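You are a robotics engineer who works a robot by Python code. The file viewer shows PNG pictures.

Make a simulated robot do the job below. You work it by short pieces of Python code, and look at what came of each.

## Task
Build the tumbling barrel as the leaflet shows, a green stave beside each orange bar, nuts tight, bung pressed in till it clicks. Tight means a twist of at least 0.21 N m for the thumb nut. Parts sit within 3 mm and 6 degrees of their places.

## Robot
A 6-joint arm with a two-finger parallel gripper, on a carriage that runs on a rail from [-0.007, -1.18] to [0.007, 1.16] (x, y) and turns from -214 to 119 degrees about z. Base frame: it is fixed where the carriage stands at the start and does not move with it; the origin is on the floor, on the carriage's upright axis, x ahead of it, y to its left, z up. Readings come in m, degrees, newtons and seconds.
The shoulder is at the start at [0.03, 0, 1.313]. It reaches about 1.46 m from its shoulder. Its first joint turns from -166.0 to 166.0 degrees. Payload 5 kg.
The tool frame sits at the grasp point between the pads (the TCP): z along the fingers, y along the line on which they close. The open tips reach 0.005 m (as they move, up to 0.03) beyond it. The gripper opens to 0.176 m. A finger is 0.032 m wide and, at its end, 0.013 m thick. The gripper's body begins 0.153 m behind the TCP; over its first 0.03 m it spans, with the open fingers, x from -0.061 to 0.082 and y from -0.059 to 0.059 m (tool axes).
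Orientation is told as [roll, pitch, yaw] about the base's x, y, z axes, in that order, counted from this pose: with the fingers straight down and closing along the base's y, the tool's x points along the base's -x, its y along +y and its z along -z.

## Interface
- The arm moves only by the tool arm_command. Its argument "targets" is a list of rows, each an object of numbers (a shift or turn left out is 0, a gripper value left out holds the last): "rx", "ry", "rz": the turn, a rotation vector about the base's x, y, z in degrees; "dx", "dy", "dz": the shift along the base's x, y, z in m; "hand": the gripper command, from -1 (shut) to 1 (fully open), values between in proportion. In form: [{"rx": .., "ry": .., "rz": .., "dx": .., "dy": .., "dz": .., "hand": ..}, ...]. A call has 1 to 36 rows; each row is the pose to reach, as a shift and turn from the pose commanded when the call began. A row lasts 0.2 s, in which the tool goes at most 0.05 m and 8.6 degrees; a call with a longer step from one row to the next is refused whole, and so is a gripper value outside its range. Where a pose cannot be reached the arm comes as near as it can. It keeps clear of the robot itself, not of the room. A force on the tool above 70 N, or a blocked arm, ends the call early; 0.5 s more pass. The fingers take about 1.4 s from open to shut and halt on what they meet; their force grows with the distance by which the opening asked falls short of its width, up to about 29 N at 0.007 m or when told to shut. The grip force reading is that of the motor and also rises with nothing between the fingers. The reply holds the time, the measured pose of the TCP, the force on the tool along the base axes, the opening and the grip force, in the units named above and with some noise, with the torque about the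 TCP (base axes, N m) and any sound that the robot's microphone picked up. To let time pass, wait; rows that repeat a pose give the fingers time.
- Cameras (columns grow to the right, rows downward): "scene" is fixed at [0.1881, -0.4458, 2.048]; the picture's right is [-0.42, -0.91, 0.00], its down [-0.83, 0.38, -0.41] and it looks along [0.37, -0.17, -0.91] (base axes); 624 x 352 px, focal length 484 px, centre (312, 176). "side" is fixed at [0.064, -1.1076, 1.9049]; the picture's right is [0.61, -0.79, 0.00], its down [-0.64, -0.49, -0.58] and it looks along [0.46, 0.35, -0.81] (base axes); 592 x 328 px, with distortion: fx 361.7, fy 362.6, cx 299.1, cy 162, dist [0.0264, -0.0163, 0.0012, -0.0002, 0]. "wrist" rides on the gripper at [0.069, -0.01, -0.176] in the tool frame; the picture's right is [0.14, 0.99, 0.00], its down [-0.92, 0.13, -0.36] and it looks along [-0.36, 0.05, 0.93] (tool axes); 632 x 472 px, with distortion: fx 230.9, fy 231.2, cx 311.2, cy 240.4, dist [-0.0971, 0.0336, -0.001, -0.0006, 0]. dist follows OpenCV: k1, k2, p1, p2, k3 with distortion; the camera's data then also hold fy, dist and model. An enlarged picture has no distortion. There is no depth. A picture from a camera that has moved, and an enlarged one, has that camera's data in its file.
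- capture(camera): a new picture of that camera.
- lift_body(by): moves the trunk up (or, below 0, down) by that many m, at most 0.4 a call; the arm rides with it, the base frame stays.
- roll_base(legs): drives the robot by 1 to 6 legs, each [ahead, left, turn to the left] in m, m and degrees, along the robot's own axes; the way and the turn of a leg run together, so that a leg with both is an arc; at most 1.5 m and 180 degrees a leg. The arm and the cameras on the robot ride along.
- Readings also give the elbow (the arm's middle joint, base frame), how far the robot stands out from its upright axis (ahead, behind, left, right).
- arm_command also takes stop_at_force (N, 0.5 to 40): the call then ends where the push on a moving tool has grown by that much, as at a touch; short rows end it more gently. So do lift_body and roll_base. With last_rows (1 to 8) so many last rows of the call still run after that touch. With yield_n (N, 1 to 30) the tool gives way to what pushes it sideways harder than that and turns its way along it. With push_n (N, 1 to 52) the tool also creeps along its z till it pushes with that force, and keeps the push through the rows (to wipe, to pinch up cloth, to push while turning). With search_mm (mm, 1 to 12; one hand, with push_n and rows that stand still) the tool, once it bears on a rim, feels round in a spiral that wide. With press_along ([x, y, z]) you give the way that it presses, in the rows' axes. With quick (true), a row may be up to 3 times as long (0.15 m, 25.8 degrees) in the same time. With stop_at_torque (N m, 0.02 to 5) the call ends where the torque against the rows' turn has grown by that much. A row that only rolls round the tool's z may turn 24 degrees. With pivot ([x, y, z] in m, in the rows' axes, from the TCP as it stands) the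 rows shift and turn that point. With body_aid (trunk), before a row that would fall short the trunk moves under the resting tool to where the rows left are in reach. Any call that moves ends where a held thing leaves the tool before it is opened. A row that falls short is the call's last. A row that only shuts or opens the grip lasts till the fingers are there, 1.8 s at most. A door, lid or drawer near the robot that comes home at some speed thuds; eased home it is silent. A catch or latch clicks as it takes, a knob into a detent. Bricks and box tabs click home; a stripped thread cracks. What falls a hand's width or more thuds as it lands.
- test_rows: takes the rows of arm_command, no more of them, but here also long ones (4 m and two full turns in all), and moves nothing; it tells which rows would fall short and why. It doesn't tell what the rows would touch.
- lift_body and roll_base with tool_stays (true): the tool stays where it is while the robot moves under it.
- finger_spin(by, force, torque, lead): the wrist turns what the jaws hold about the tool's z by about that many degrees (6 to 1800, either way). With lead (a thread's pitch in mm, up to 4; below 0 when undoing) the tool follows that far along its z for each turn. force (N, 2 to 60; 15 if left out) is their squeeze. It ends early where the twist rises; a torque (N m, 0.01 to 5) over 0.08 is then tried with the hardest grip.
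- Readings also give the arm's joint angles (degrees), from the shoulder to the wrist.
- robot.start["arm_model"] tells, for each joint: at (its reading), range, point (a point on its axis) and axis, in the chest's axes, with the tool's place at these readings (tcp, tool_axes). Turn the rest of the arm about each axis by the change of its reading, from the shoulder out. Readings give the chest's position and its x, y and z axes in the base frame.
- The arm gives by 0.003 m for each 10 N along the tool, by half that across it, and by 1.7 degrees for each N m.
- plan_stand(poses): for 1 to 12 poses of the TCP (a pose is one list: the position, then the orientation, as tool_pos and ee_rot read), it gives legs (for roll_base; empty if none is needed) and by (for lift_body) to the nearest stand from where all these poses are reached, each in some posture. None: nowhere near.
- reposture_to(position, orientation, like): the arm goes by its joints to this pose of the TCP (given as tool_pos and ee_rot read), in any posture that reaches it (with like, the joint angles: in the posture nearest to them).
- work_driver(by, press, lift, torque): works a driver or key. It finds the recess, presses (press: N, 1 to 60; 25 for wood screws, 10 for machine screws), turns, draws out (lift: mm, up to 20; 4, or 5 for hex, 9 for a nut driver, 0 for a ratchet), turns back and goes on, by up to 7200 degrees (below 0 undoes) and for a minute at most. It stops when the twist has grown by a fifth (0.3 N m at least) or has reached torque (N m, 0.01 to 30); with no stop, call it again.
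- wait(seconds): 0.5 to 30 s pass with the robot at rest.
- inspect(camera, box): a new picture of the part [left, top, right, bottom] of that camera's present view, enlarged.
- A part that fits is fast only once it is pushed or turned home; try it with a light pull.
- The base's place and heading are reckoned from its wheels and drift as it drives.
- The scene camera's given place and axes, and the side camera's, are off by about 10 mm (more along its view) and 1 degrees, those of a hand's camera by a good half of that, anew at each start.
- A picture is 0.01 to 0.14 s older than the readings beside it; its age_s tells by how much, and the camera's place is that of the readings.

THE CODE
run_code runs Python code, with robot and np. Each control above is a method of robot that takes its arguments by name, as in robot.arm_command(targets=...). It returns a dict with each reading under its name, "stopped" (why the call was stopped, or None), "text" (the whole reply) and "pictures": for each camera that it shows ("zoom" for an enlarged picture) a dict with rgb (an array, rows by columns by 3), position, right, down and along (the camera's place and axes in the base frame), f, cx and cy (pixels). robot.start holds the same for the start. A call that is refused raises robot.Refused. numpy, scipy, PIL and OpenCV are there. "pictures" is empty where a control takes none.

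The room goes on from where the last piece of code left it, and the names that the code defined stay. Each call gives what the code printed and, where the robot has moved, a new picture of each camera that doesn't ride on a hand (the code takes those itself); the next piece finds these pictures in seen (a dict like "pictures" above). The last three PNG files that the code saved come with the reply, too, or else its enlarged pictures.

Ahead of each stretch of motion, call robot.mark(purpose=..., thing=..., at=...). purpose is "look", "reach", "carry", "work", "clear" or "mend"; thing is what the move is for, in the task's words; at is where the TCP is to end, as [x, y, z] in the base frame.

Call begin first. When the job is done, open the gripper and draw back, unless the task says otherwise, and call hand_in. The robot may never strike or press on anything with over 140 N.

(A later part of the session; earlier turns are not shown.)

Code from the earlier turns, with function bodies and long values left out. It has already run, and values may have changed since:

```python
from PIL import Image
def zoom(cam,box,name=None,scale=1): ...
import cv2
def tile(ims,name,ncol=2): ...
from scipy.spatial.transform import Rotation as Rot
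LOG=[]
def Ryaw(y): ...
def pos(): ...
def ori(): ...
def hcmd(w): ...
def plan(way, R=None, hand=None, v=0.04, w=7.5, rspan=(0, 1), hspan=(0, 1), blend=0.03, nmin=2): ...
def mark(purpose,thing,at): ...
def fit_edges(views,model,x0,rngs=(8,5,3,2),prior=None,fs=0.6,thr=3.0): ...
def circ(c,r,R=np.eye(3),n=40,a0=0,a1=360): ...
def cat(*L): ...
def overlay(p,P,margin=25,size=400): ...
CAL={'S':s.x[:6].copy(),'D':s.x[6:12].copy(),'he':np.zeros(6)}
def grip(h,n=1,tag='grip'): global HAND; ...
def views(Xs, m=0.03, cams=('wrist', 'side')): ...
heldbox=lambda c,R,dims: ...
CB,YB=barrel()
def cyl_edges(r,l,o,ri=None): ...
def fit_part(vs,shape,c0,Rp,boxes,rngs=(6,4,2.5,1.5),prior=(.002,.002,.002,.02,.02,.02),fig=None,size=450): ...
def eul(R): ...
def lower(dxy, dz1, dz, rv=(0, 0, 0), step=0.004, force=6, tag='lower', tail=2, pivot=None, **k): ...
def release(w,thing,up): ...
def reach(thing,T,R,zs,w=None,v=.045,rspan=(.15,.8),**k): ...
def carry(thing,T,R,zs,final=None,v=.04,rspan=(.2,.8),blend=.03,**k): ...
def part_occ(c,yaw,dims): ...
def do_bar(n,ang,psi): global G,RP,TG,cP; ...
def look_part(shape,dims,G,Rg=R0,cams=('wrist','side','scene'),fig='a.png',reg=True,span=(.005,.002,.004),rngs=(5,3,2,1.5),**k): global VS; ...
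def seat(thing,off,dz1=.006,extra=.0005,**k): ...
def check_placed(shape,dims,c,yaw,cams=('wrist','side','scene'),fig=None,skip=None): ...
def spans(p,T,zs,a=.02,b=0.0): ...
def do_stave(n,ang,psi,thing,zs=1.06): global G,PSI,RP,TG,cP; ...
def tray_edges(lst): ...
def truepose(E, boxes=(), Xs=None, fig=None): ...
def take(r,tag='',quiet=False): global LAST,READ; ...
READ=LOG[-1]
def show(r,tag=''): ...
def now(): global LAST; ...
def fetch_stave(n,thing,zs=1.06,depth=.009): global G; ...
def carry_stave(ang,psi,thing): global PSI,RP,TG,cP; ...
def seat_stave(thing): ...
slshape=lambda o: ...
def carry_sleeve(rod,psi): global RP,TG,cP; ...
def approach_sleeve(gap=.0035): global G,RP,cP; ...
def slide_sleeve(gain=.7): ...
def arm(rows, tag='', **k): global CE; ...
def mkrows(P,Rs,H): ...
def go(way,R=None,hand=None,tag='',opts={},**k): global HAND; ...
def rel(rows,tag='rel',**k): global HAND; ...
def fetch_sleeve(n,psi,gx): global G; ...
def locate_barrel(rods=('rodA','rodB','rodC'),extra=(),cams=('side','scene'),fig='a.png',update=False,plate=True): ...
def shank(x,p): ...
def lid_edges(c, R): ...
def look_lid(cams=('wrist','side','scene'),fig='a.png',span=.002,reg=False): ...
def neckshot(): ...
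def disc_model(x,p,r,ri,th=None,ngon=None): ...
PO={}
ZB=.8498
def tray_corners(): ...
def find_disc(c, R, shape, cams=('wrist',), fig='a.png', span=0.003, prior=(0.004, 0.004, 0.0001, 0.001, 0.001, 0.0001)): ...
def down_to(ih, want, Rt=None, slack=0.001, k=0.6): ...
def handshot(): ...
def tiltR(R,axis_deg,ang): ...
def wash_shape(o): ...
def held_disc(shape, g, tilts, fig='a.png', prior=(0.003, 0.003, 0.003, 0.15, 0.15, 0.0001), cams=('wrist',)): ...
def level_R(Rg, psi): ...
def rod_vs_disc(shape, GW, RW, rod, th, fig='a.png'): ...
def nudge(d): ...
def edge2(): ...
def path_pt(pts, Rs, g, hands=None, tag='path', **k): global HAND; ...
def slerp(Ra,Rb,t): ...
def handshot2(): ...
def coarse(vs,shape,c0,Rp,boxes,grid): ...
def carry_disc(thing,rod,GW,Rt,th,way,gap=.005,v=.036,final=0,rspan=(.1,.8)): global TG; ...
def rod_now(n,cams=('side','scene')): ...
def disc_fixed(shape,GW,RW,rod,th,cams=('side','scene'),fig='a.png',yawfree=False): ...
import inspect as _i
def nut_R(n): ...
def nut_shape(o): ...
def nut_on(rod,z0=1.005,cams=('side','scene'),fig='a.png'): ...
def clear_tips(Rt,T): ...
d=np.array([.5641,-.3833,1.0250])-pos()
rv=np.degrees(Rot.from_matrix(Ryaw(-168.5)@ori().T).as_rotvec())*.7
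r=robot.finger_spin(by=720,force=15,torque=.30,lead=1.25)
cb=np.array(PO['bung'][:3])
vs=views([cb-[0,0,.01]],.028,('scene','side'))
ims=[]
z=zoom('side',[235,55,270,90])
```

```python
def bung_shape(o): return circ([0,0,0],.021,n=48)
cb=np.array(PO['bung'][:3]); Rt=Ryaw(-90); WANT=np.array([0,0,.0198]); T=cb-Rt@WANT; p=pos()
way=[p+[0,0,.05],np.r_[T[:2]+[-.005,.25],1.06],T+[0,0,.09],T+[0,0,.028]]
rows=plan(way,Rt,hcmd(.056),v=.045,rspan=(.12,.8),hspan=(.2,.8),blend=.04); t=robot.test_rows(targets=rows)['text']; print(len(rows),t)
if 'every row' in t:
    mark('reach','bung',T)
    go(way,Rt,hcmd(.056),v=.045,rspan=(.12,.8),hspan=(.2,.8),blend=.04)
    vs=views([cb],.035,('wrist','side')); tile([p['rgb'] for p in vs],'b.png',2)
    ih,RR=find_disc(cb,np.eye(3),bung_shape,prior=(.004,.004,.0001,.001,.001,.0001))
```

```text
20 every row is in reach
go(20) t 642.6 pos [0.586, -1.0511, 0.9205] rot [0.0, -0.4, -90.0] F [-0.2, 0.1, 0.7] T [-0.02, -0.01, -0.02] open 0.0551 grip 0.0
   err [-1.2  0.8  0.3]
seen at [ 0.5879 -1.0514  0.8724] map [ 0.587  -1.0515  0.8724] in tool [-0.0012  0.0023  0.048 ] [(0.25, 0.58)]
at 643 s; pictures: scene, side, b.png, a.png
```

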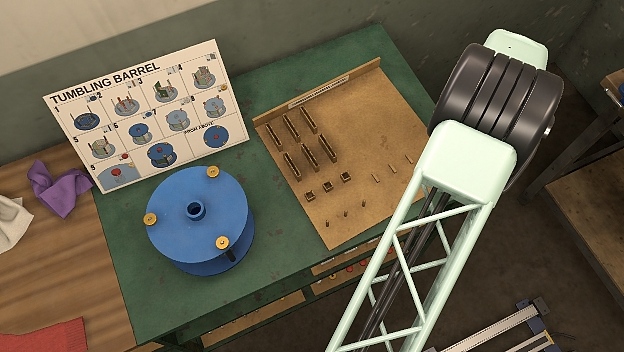

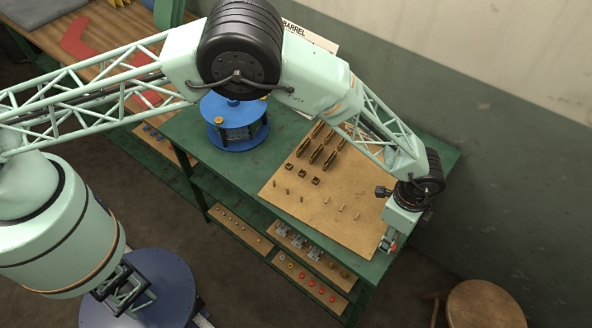

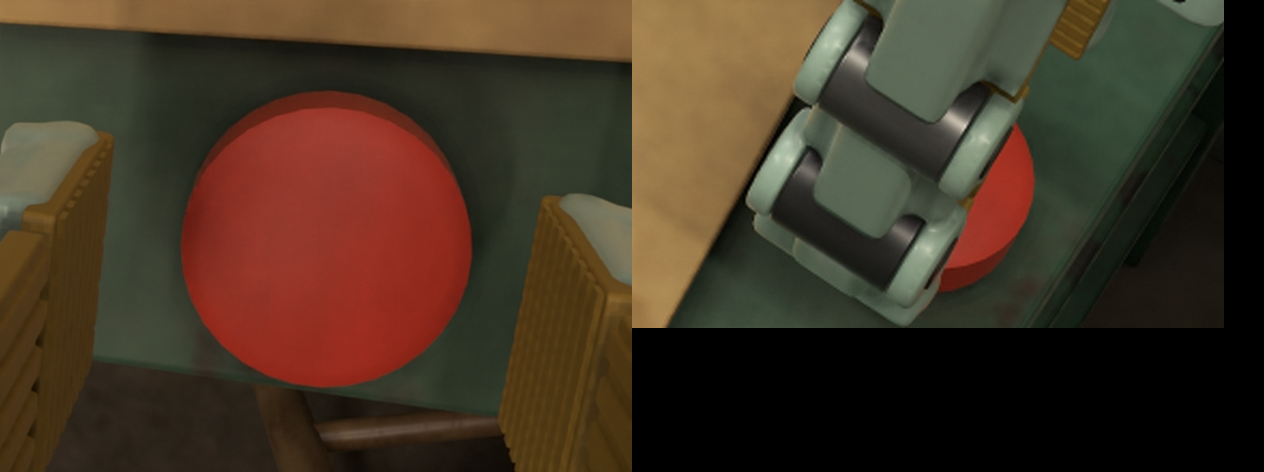

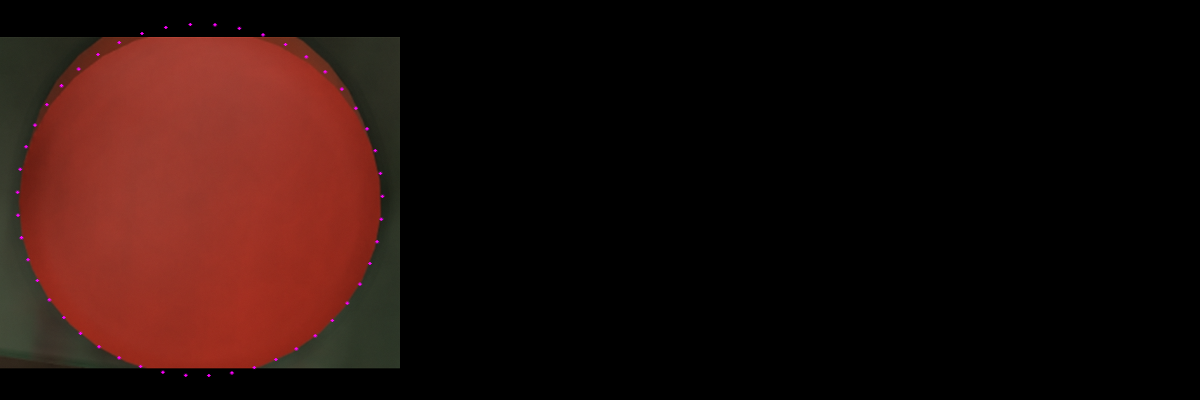

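```python
src=_i.getsource(find_disc).replace('def find_disc','def find_big').replace('views([c],.02,cams)','views([c],.03,cams)'); exec(src)
src=_i.getsource(held_disc).replace('def held_disc','def held_big').replace('.018,cams','.03,cams'); exec(src)
down_to(ih*[.8,.8,1],WANT,None,slack=0,k=.6)
ih,RR=find_big(cb,np.eye(3),bung_shape,prior=(.004,.004,.0001,.001,.001,.0001))
vs=views([cb],.035,('wrist','side')); tile([p['rgb'] for p in vs],'b.png',2)
```

```text
down t 643.7 pos [0.5868, -1.0513, 0.8929] rot [0.0, -0.4, -90.0] F [0.0, 0.0, -0.9] T [0.02, 0.02, -0.01] open 0.0551 grip 0.2
   err [-1.1  0.2 -0.3]
seen at [ 0.588  -1.0528  0.8724] map [ 0.587  -1.0515  0.8724] in tool [-0.0009  0.001   0.0184] [(0.38, 0.44)]
at 644 s; pictures: scene, side, a.png, b.png
```

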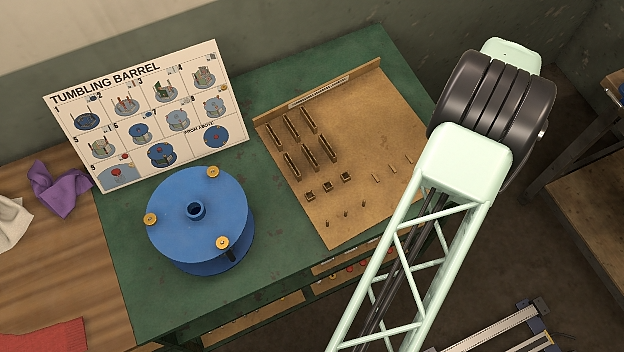

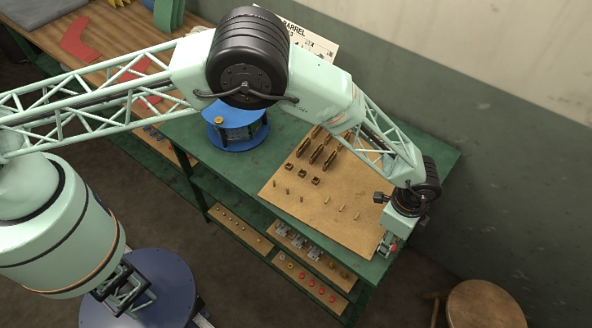

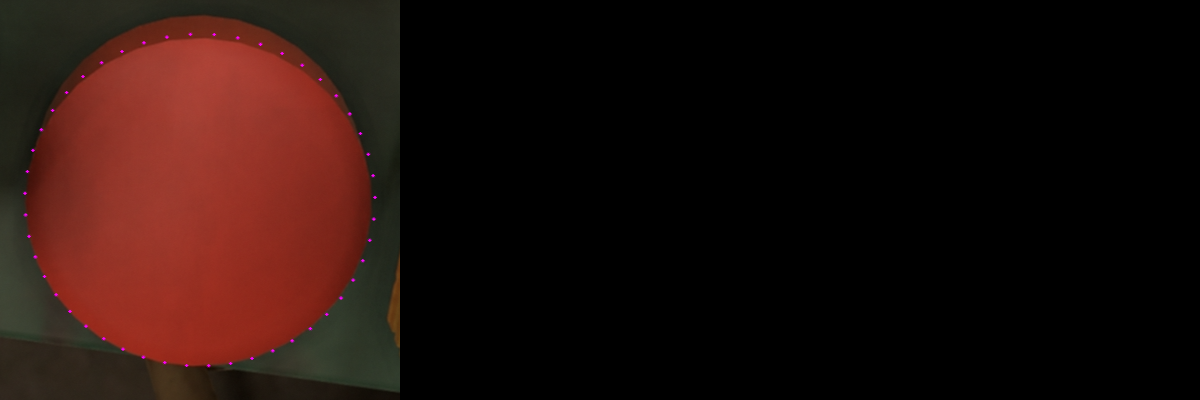

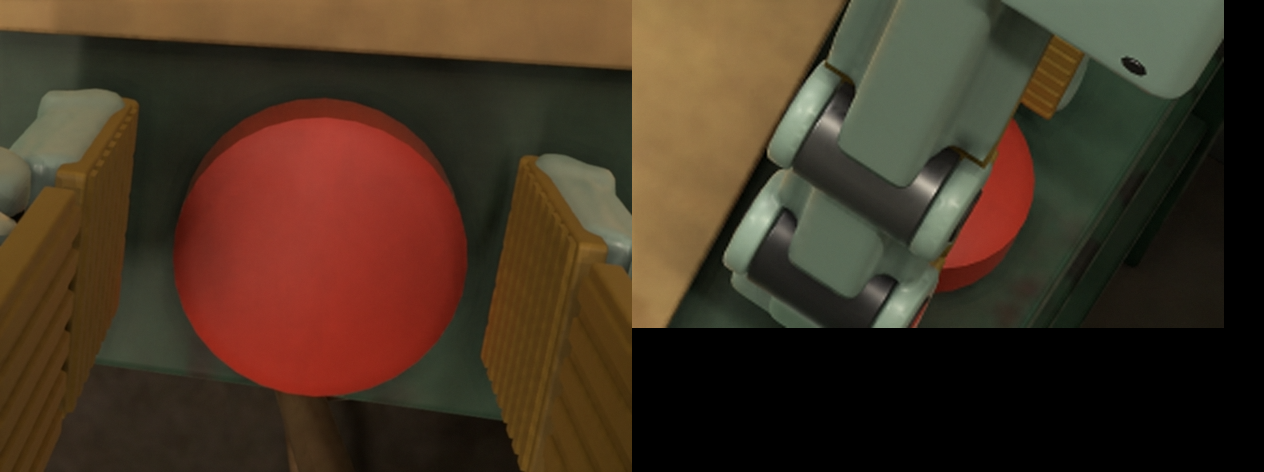

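```python
mark('reach','bung',pos()); grip(hcmd(.031))
if READ['opening']>.036:
    mark('carry','bung',pos()+[0,0,.025])
    rel([[0,0,s] for s in(.002,.006,.011,.017,.025)],tag='lift')
    GW,RW=held_big(bung_shape,np.array([-.0017,0,.0205]),[ori().T],cams=('wrist',),prior=(.003,.003,.0015,.01,.01,.0001))
    vs=views([pos()+ori()@GW],.035,('wrist','side')); tile([p['rgb'] for p in vs],'b.png',2)
    # the neck, from the scene camera while the arm is away
    cl=np.r_[CB[:2],1.012]; v=views([cl],.028,('scene',))
    m=lambda x,p: cat(circ(np.r_[x,1.012],.022,n=48),circ(np.r_[x,1.012],.0158,n=40))
    x,q=fit_edges(v,m,CB[:2],rngs=(3,2,1.5),prior=[.002,.002]); print('neck',x,q,'centre of rods',np.mean([CAL[k] for k in('rodA','rodB','rodC')],0)); NK=x
    tile([overlay(v[0],m(x,0)[0],margin=40,size=600)],'c.png',1)
```

```text
grip t 644.4 pos [0.5867, -1.0513, 0.8931] rot [0.0, -0.4, -90.0] F [-0.5, -0.9, -0.2] T [0.0, 0.02, 0.01] open 0.0418 grip 26.3
   > mean force: [0.28, 0.17, 0.18]
lift t 645.8 pos [0.5879, -1.0516, 0.9168] rot [0.0, -0.5, -90.0] F [-0.3, 0.1, 0.3] T [-0.03, 0.03, 0.01] open 0.0418 grip 26.6
   err [ 0.   0.3 -0.8]
held at [-0.002   0.0002  0.0211] normal in tool [ 0.0025  0.0001 -1.    ] world [ 0.5875 -1.0533  0.8946] tilt [-0.0033  0.2203] [(0.88, 0.24)]
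neck [ 0.6645 -0.3547] [(0.95, 0.42)] centre of rods [ 0.6639 -0.3545  1.0073]
at 646 s; pictures: scene, side, a.png, b.png, c.png
```

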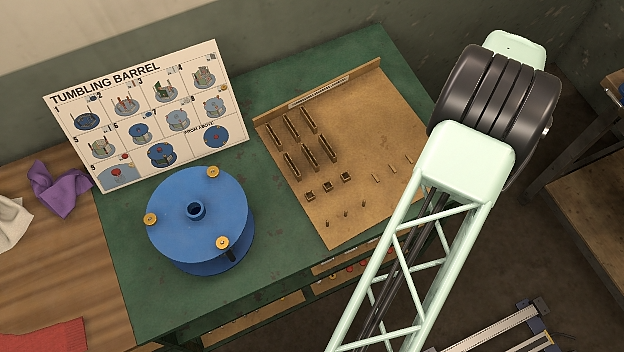

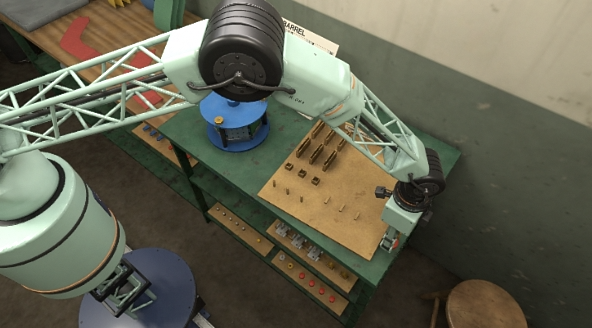

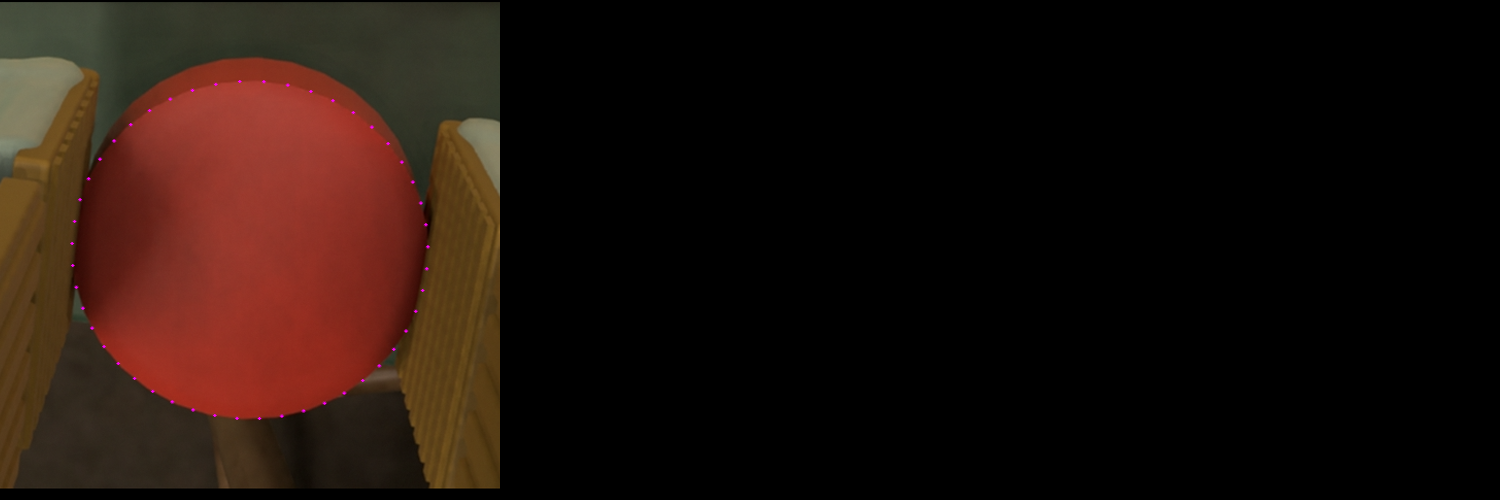

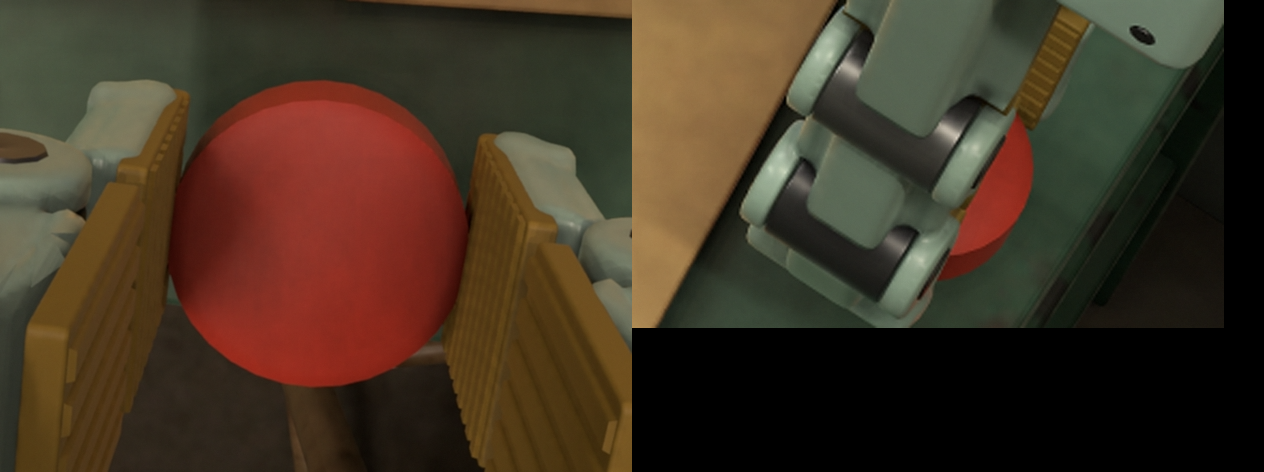

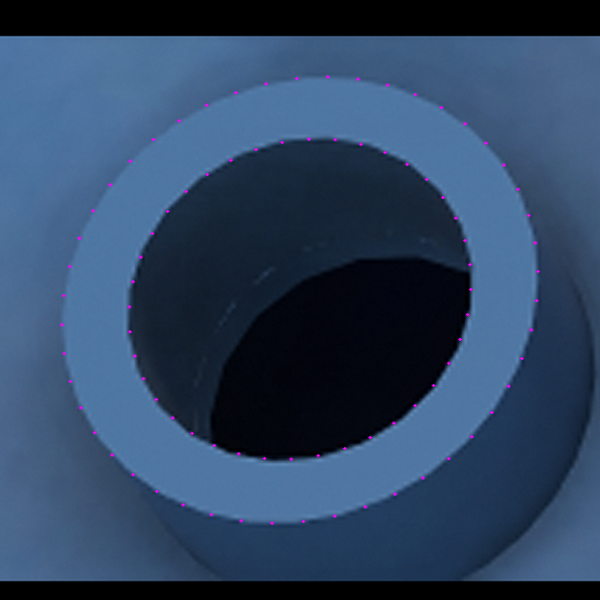

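```python
CAL['mouth']=np.array([.6642,-.3546,1.0124]); BH=.0226; GW=np.array([-.0019,.0001,.0209]); RW=Ryaw(0).T
Rt=Ryaw(-130)
T=CAL['mouth']+[0,0,BH+.005]-Rt@GW; p=pos(); zs=T[2]+.028
rows=plan([np.r_[p[:2],p[2]+.04],np.r_[.605,-.82,zs],np.r_[T[:2],zs],T],Rt,rspan=(.1,.8),v=.04,blend=.025); t=robot.test_rows(targets=rows)['text']; print(len(rows),t)
if 'every row' in t:
    carry_disc('bung','mouth',GW,Rt,BH,[(.605,-.82)],gap=.005,final=.0106,v=.04)
    src=_i.getsource(disc_fixed).replace('def disc_fixed','def big_fixed').replace('.02,cams','.028,cams').replace('circ(CAL[rod],.003,n=12)[0]','circ(CAL[rod],.022,n=24)[0]'); exec(src)
    foot,Rf=big_fixed(bung_shape,GW,RW,'mouth',BH)
    vs=views([CAL['mouth']+[0,0,.01]],.035,('wrist','side','scene')); tile([p['rgb'] for p in vs],'b.png',3)
```

```text
23 every row is in reach
go(23) t 650.8 pos [0.6667, -0.3533, 1.0621] rot [-0.2, -0.3, -129.7] F [-0.6, -0.5, -1.3] T [0.01, -0.04, -0.02] open 0.0418 grip 26.5
   err [ 0.3 -0.1  1. ]
at [ 0.6656 -0.3532  1.0619] want [ 0.6653 -0.3531  1.0609]
disc top [ 0.6651 -0.355   1.0408] pred [ 0.6644 -0.3545  1.041 ] tilt [0.2937 0.202 ] [(0.93, 0.28), (0.86, 0.34)] foot off [ 0.0008 -0.0005  0.0058]
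at 651 s; pictures: scene, side, a.png, b.png
```

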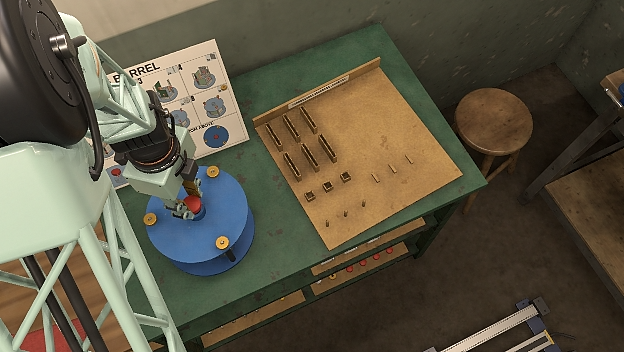

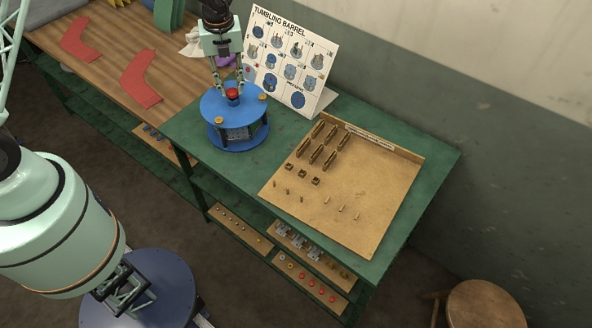

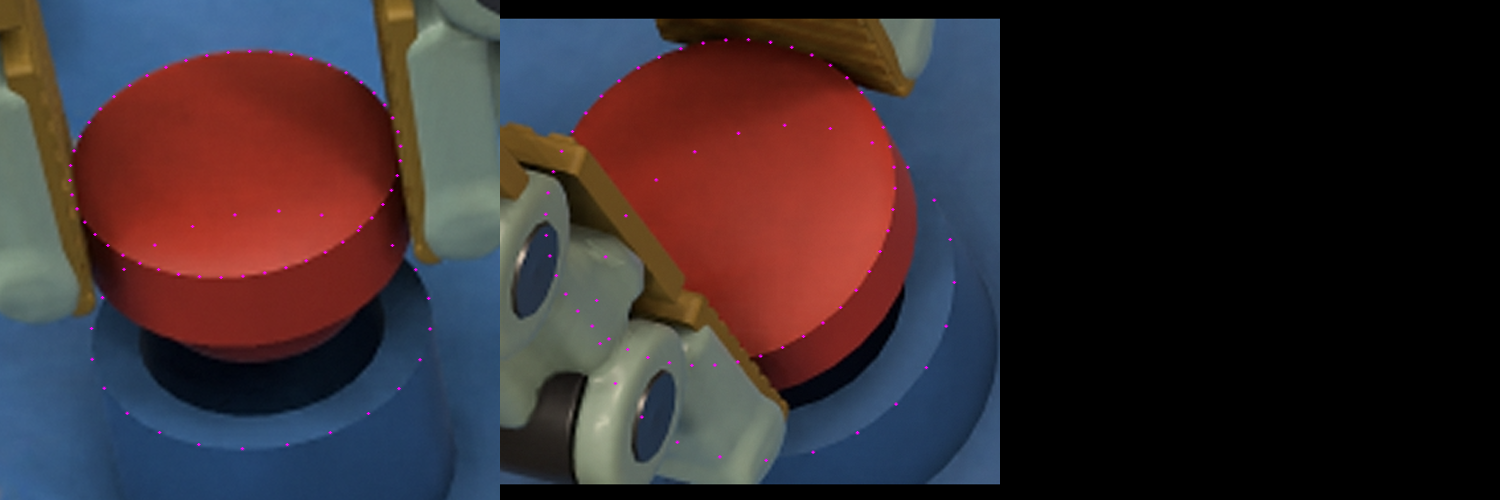

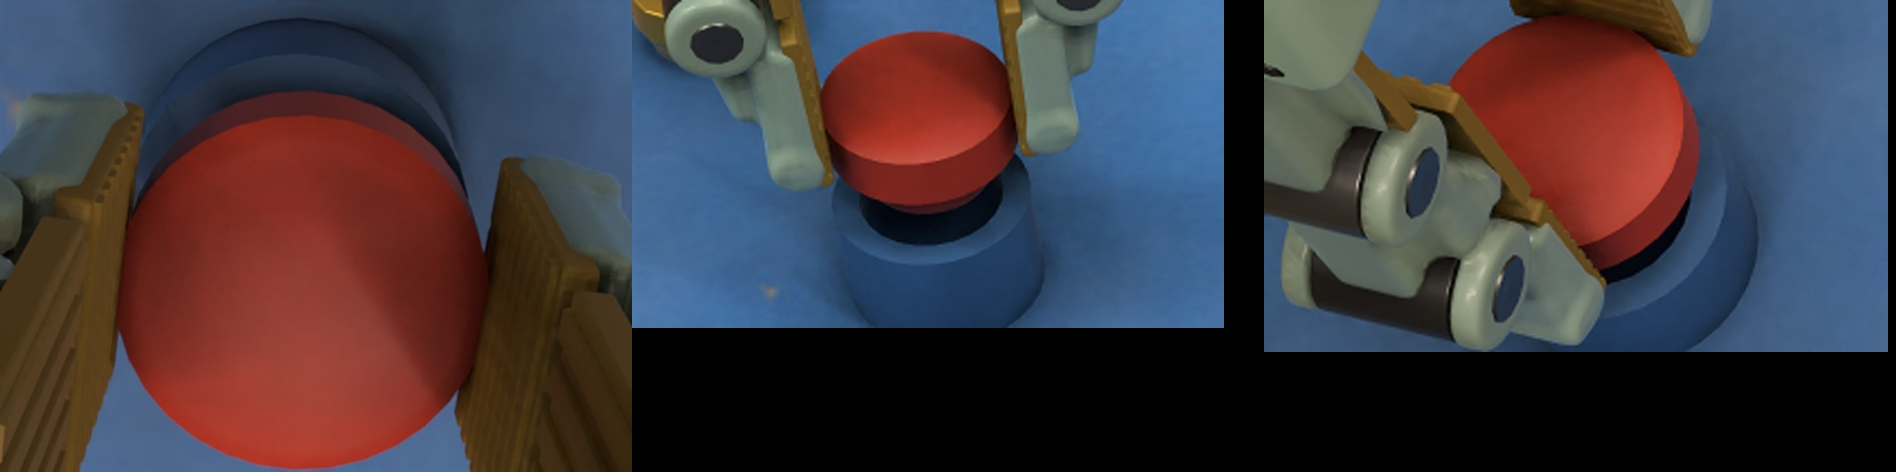

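```python
r=rel([[-.0005,.0003,-z] for z in(.0015,.0035,.006,.008,.010,.012,.014,.016,.018)],tag='in neck',stop_at_force=4)
foot,Rf=big_fixed(bung_shape,GW,RW,'mouth',BH)
vs=views([CAL['mouth']+[0,0,.01]],.035,('wrist','side','scene')); tile([p['rgb'] for p in vs],'b.png',3)
```

```text
in neck t 653.5 pos [0.6649, -0.354, 1.0461] rot [-0.2, -0.4, -129.8] F [0.0, -3.4, -1.0] T [-0.05, 0.08, 0.0] open 0.0418 grip 27.1
   > heard: snap
   > stopped in row 9: the force on the tool changed by as much as was asked; the commanded pose now lies on the row's line, as far along as the tool got
disc top [ 0.6644 -0.3545  1.0241] pred [ 0.6636 -0.3557  1.0248] tilt [0.3084 0.4285] [(0.9, 0.23), (0.89, 0.27)] foot off [ 0.0001 -0.0001 -0.0109]
at 653 s; pictures: scene, side, a.png, b.png
```

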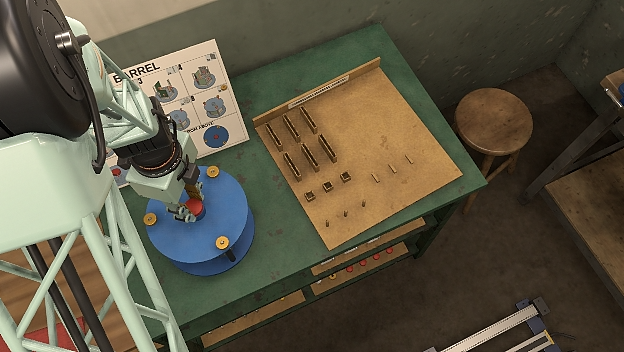

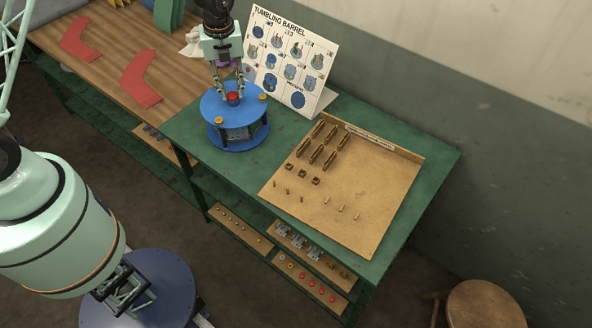

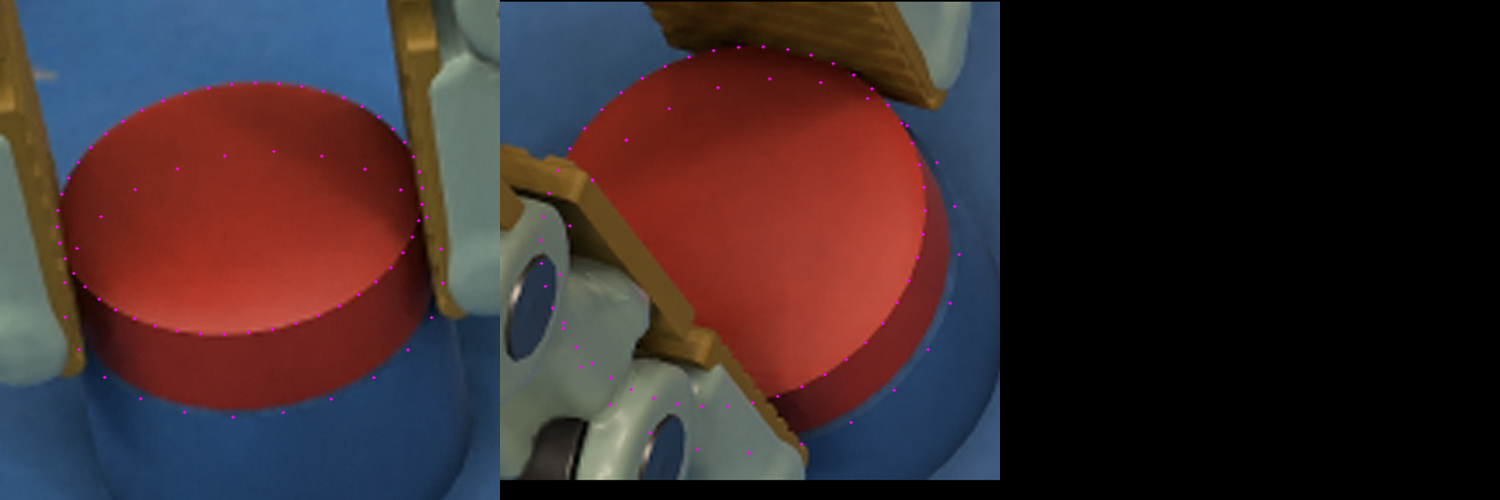

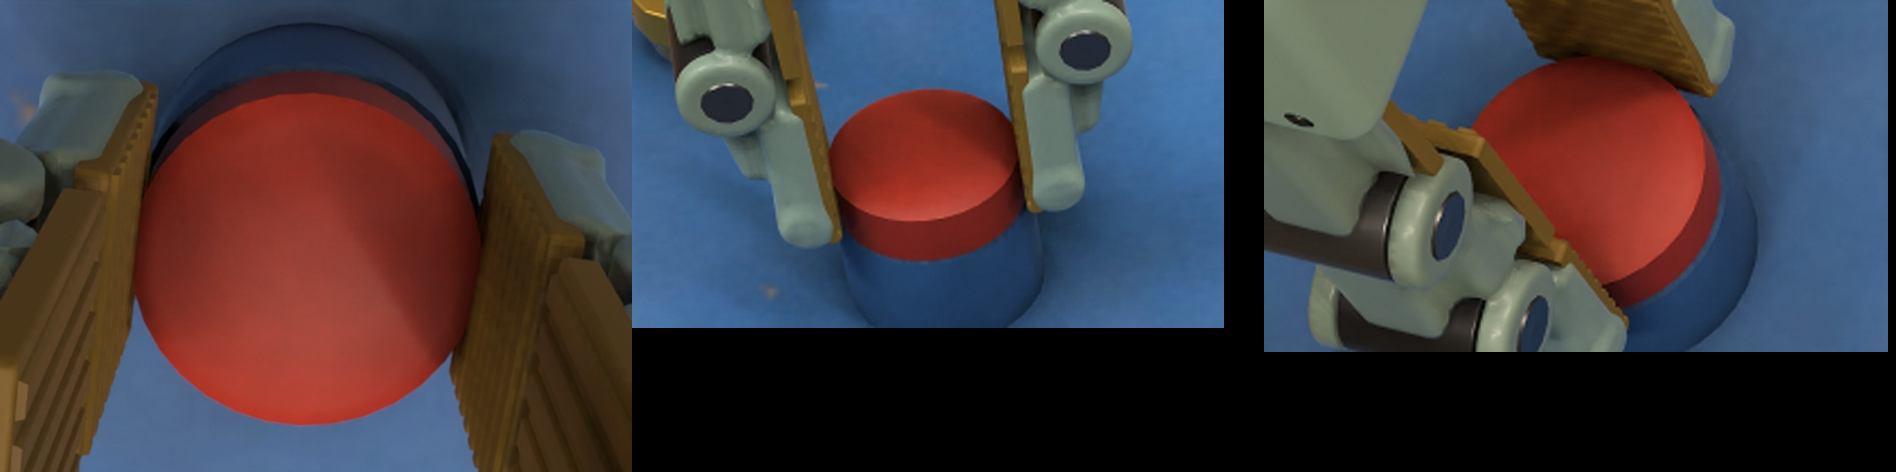

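```python
mark('work','bung',pos()+[0,0,.001])
r=rel([[0,-.0002,.0005],[0,-.0003,.001],[0,-.0003,.001],[0,-.0003,.001],[0,-.0003,.001]],tag='pull')
print([l for l in r['text'].split('\n') if l.startswith(('stopped','heard','mean','force'))])
foot,Rf=big_fixed(bung_shape,GW+[0,0,.001],RW,'mouth',BH)
```

```text
pull t 654.5 pos [0.6649, -0.3541, 1.0462] rot [-0.2, -0.3, -129.7] F [-1.1, -0.3, -2.5] T [0.05, 0.03, 0.0] open 0.0418 grip 27.0
   > mean force: [0.13, -0.59, -3.03]
   err [-0.4  0.4 -1.1]
['force: [-1.1, -0.3, -2.5]', 'mean force: [0.13, -0.59, -3.03]']
disc top [ 0.6644 -0.3546  1.0242] pred [ 0.6632 -0.3556  1.0237] tilt [0.3942 0.3777] [(0.96, 0.23), (0.89, 0.29)] foot off [ 0.     -0.0002 -0.0108]
at 655 s; pictures: scene, side, a.png
```

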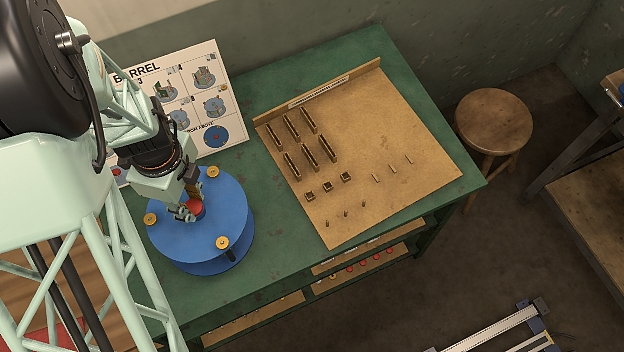

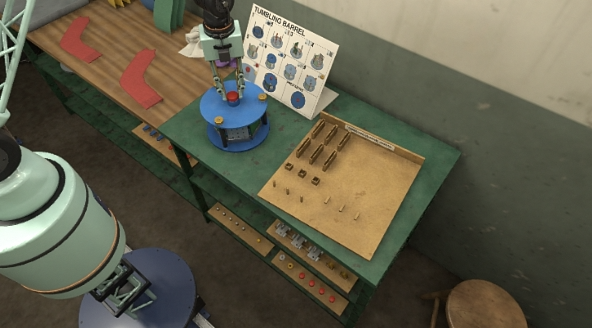

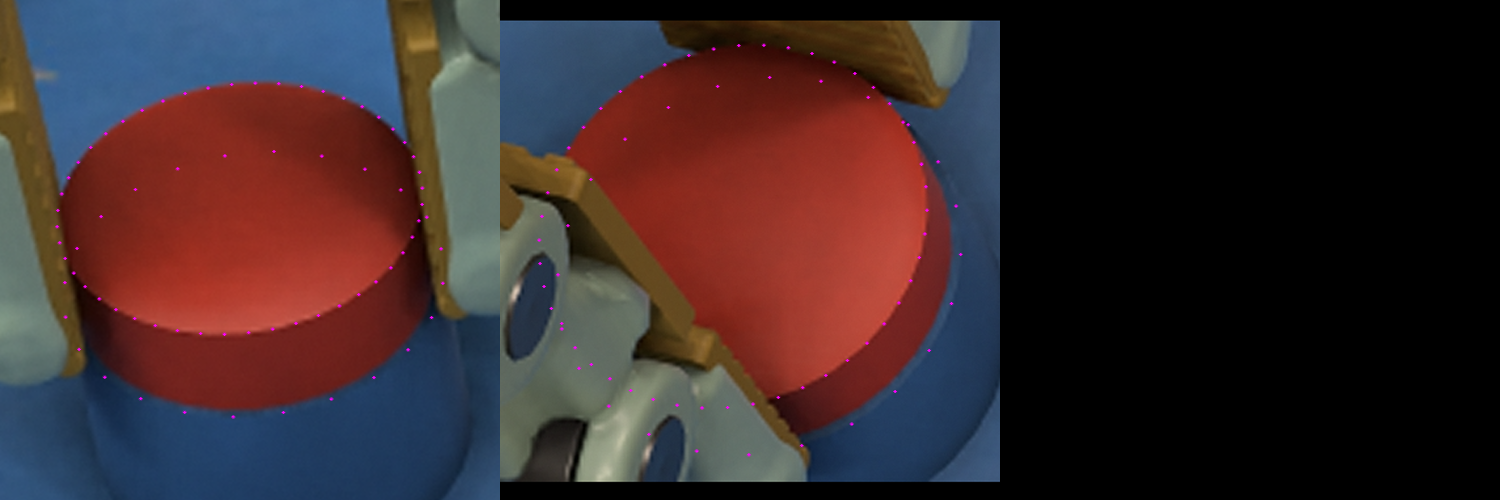

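```python
E=np.array([.645,-.27,1.19]); mark('clear','bung',E)
grip(hcmd(.066),tag='open'); now(); CE=pos().copy(); p=pos()
go([p+[0,0,.08],E],None,hcmd(.09),v=.04,blend=.05,hspan=(.3,1))
cbar=np.r_[CB[:2],.94]; vs=views([cbar],.135,('scene','side')); w=robot.capture(camera='wrist')['pictures']['wrist']
tile([cv2.resize(p['rgb'],None,fx=1.5,fy=1.5,interpolation=cv2.INTER_CUBIC) for p in vs],'a.png',2); Image.fromarray(w['rgb']).save('b.png')
for k in('rodA','rodB','rodC'): nut_on(k,z0=1.004,fig=None); rod_now(k)
v=views([[.6643,-.3546,1.024]],.028,('scene','side'))
c_,R_,q=fit_part(v,bung_shape,np.array([.6643,-.3546,1.0241]),np.eye(3),[],rngs=(2.5,2,1.5),prior=(.002,.002,.002,.03,.03,.0001),fig='c.png'); print('bung',c_,np.degrees(R_[:2,2]),q)
```

```text
open t 655.3 pos [0.6658, -0.3542, 1.0468] rot [0.1, -0.2, -129.7] F [0.1, 0.3, 0.0] T [-0.01, -0.02, 0.02] open 0.0663 grip 0.1
   > mean force: [-0.08, -0.59, -0.97]
go(8) t 657.4 pos [0.6465, -0.2704, 1.1894] rot [0.0, -0.3, -129.7] F [0.3, 0.3, 0.3] T [0.0, 0.08, -0.01] open 0.0897 grip 0.0
   err [ 1.8 -0.8 -0.5]
nut top [ 0.6885 -0.2535  1.0036] yaw 1.2 tilt [-0.513  -0.2047] [(0.71, 0.47), (0.77, 0.31)]
rodA [-0.14  0.09] [(0.97, 0.34), (0.97, 0.28)]
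nut top [ 0.7389 -0.4262  1.0039] yaw 14.7 tilt [-0.4875 -0.1593] [(0.83, 0.47), (0.81, 0.33)]
rodB [-0.08  0.01] [(1.0, 0.27), (0.9, 0.29)]
nut top [ 0.5643 -0.3836  1.004 ] yaw 18.2 tilt [-0.205  -0.4298] [(0.77, 0.35), (0.73, 0.22)]
rodC [-0.05 -0.04] [(0.93, 0.27), (1.0, 0.28)]
bung [ 0.6644 -0.3547  1.0243] [0.5247 0.2381] [(0.96, 0.3), (0.98, 0.24)]
at 657 s; pictures: scene, side, a.png, b.png, c.png
```

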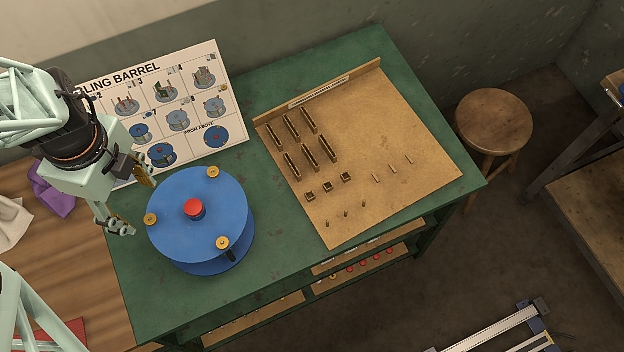

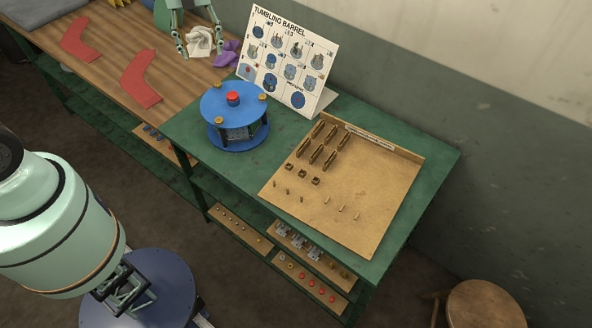

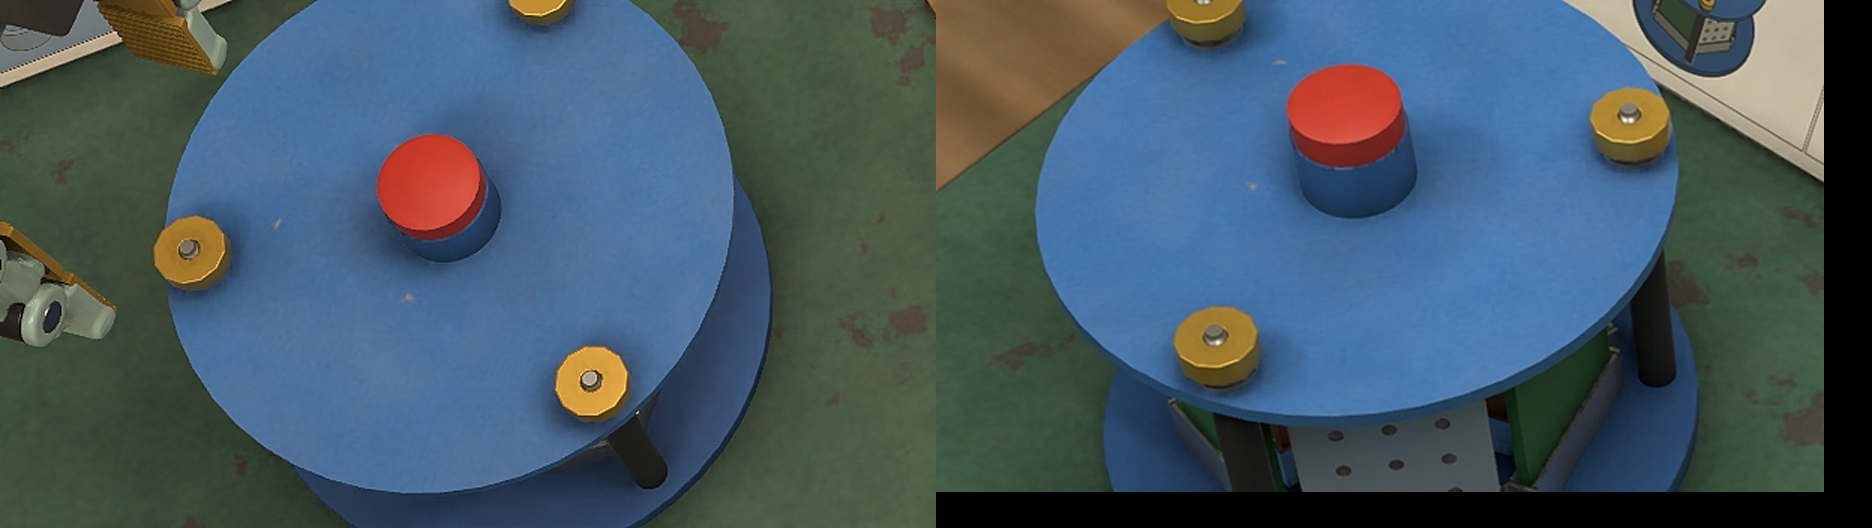

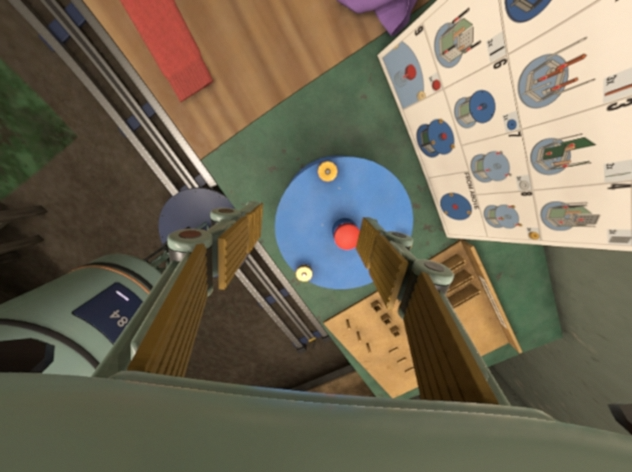

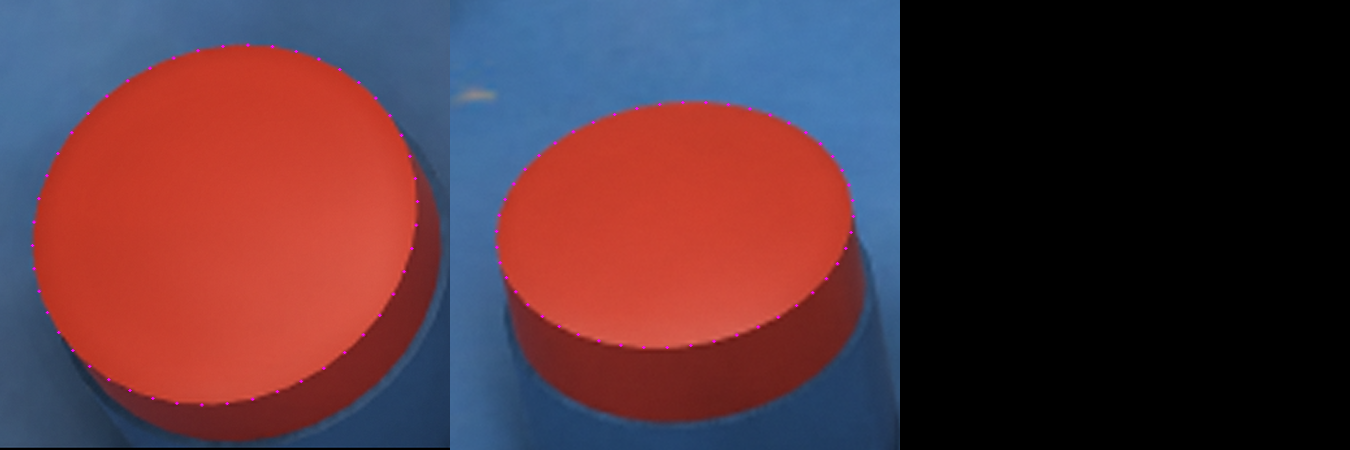

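```python
z=zoom('side',[175,80,305,158]); Image.fromarray(z['rgb']).resize((z['rgb'].shape[1]*2,z['rgb'].shape[0]*2),Image.BICUBIC).save('a.png')
tile([robot.start['pictures']['scene']['rgb'],robot.capture(camera='scene')['pictures']['scene']['rgb'],robot.start['pictures']['side']['rgb'],robot.capture(camera='side')['pictures']['side']['rgb']],'b.png',2)
print([ (round(l.get('t',0),1),[x for x in l['text'].split('\n') if x.startswith('heard')]) for l in LOG if 'heard' in l.get('text','')])
```

```text
[(653.5, ['heard: snap'])]
at 657 s; pictures: a.png, b.png
```

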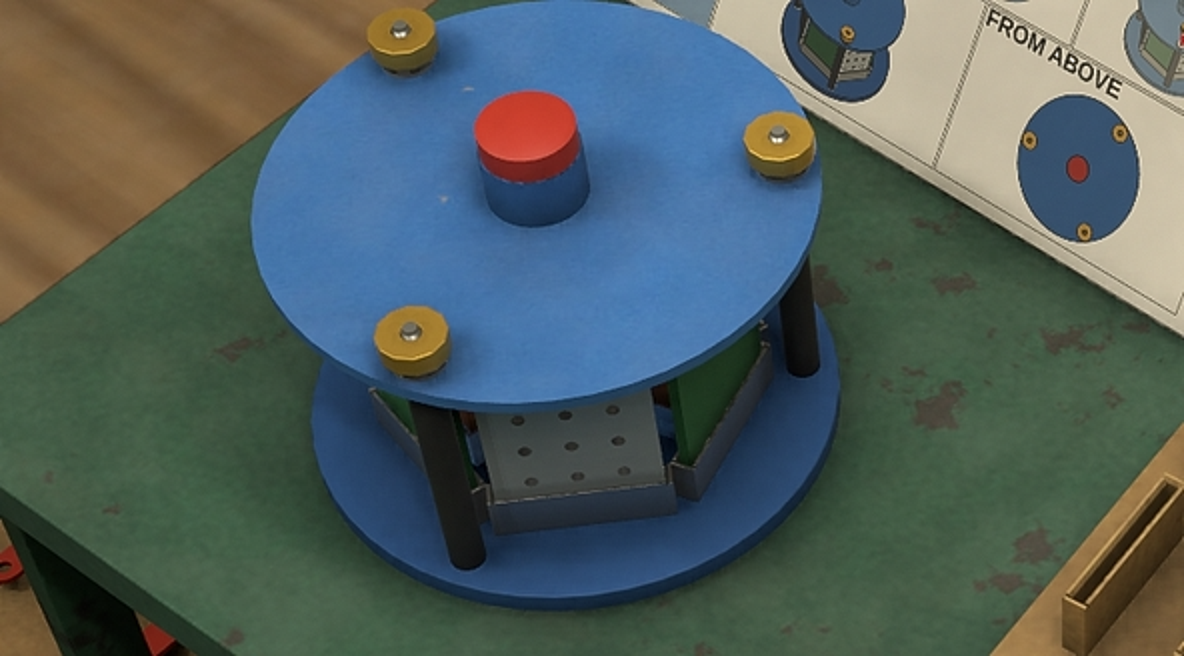

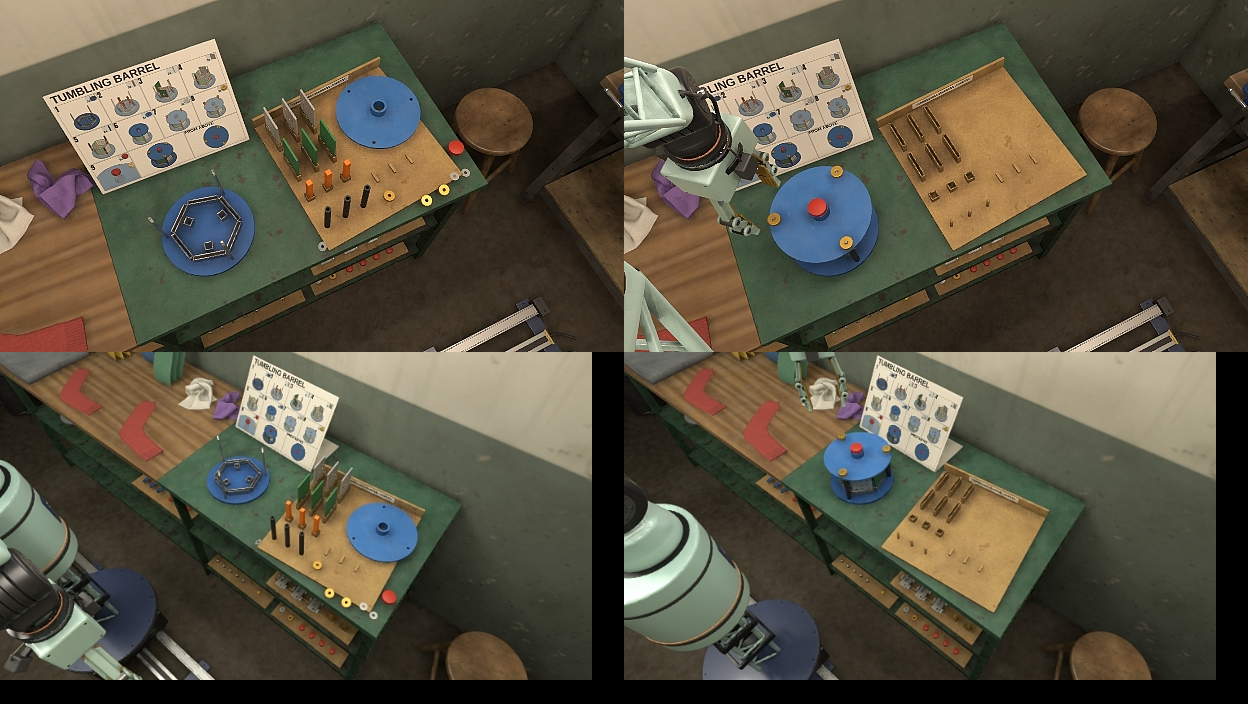

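Request:
hand_in()

```text
Handed in.
```

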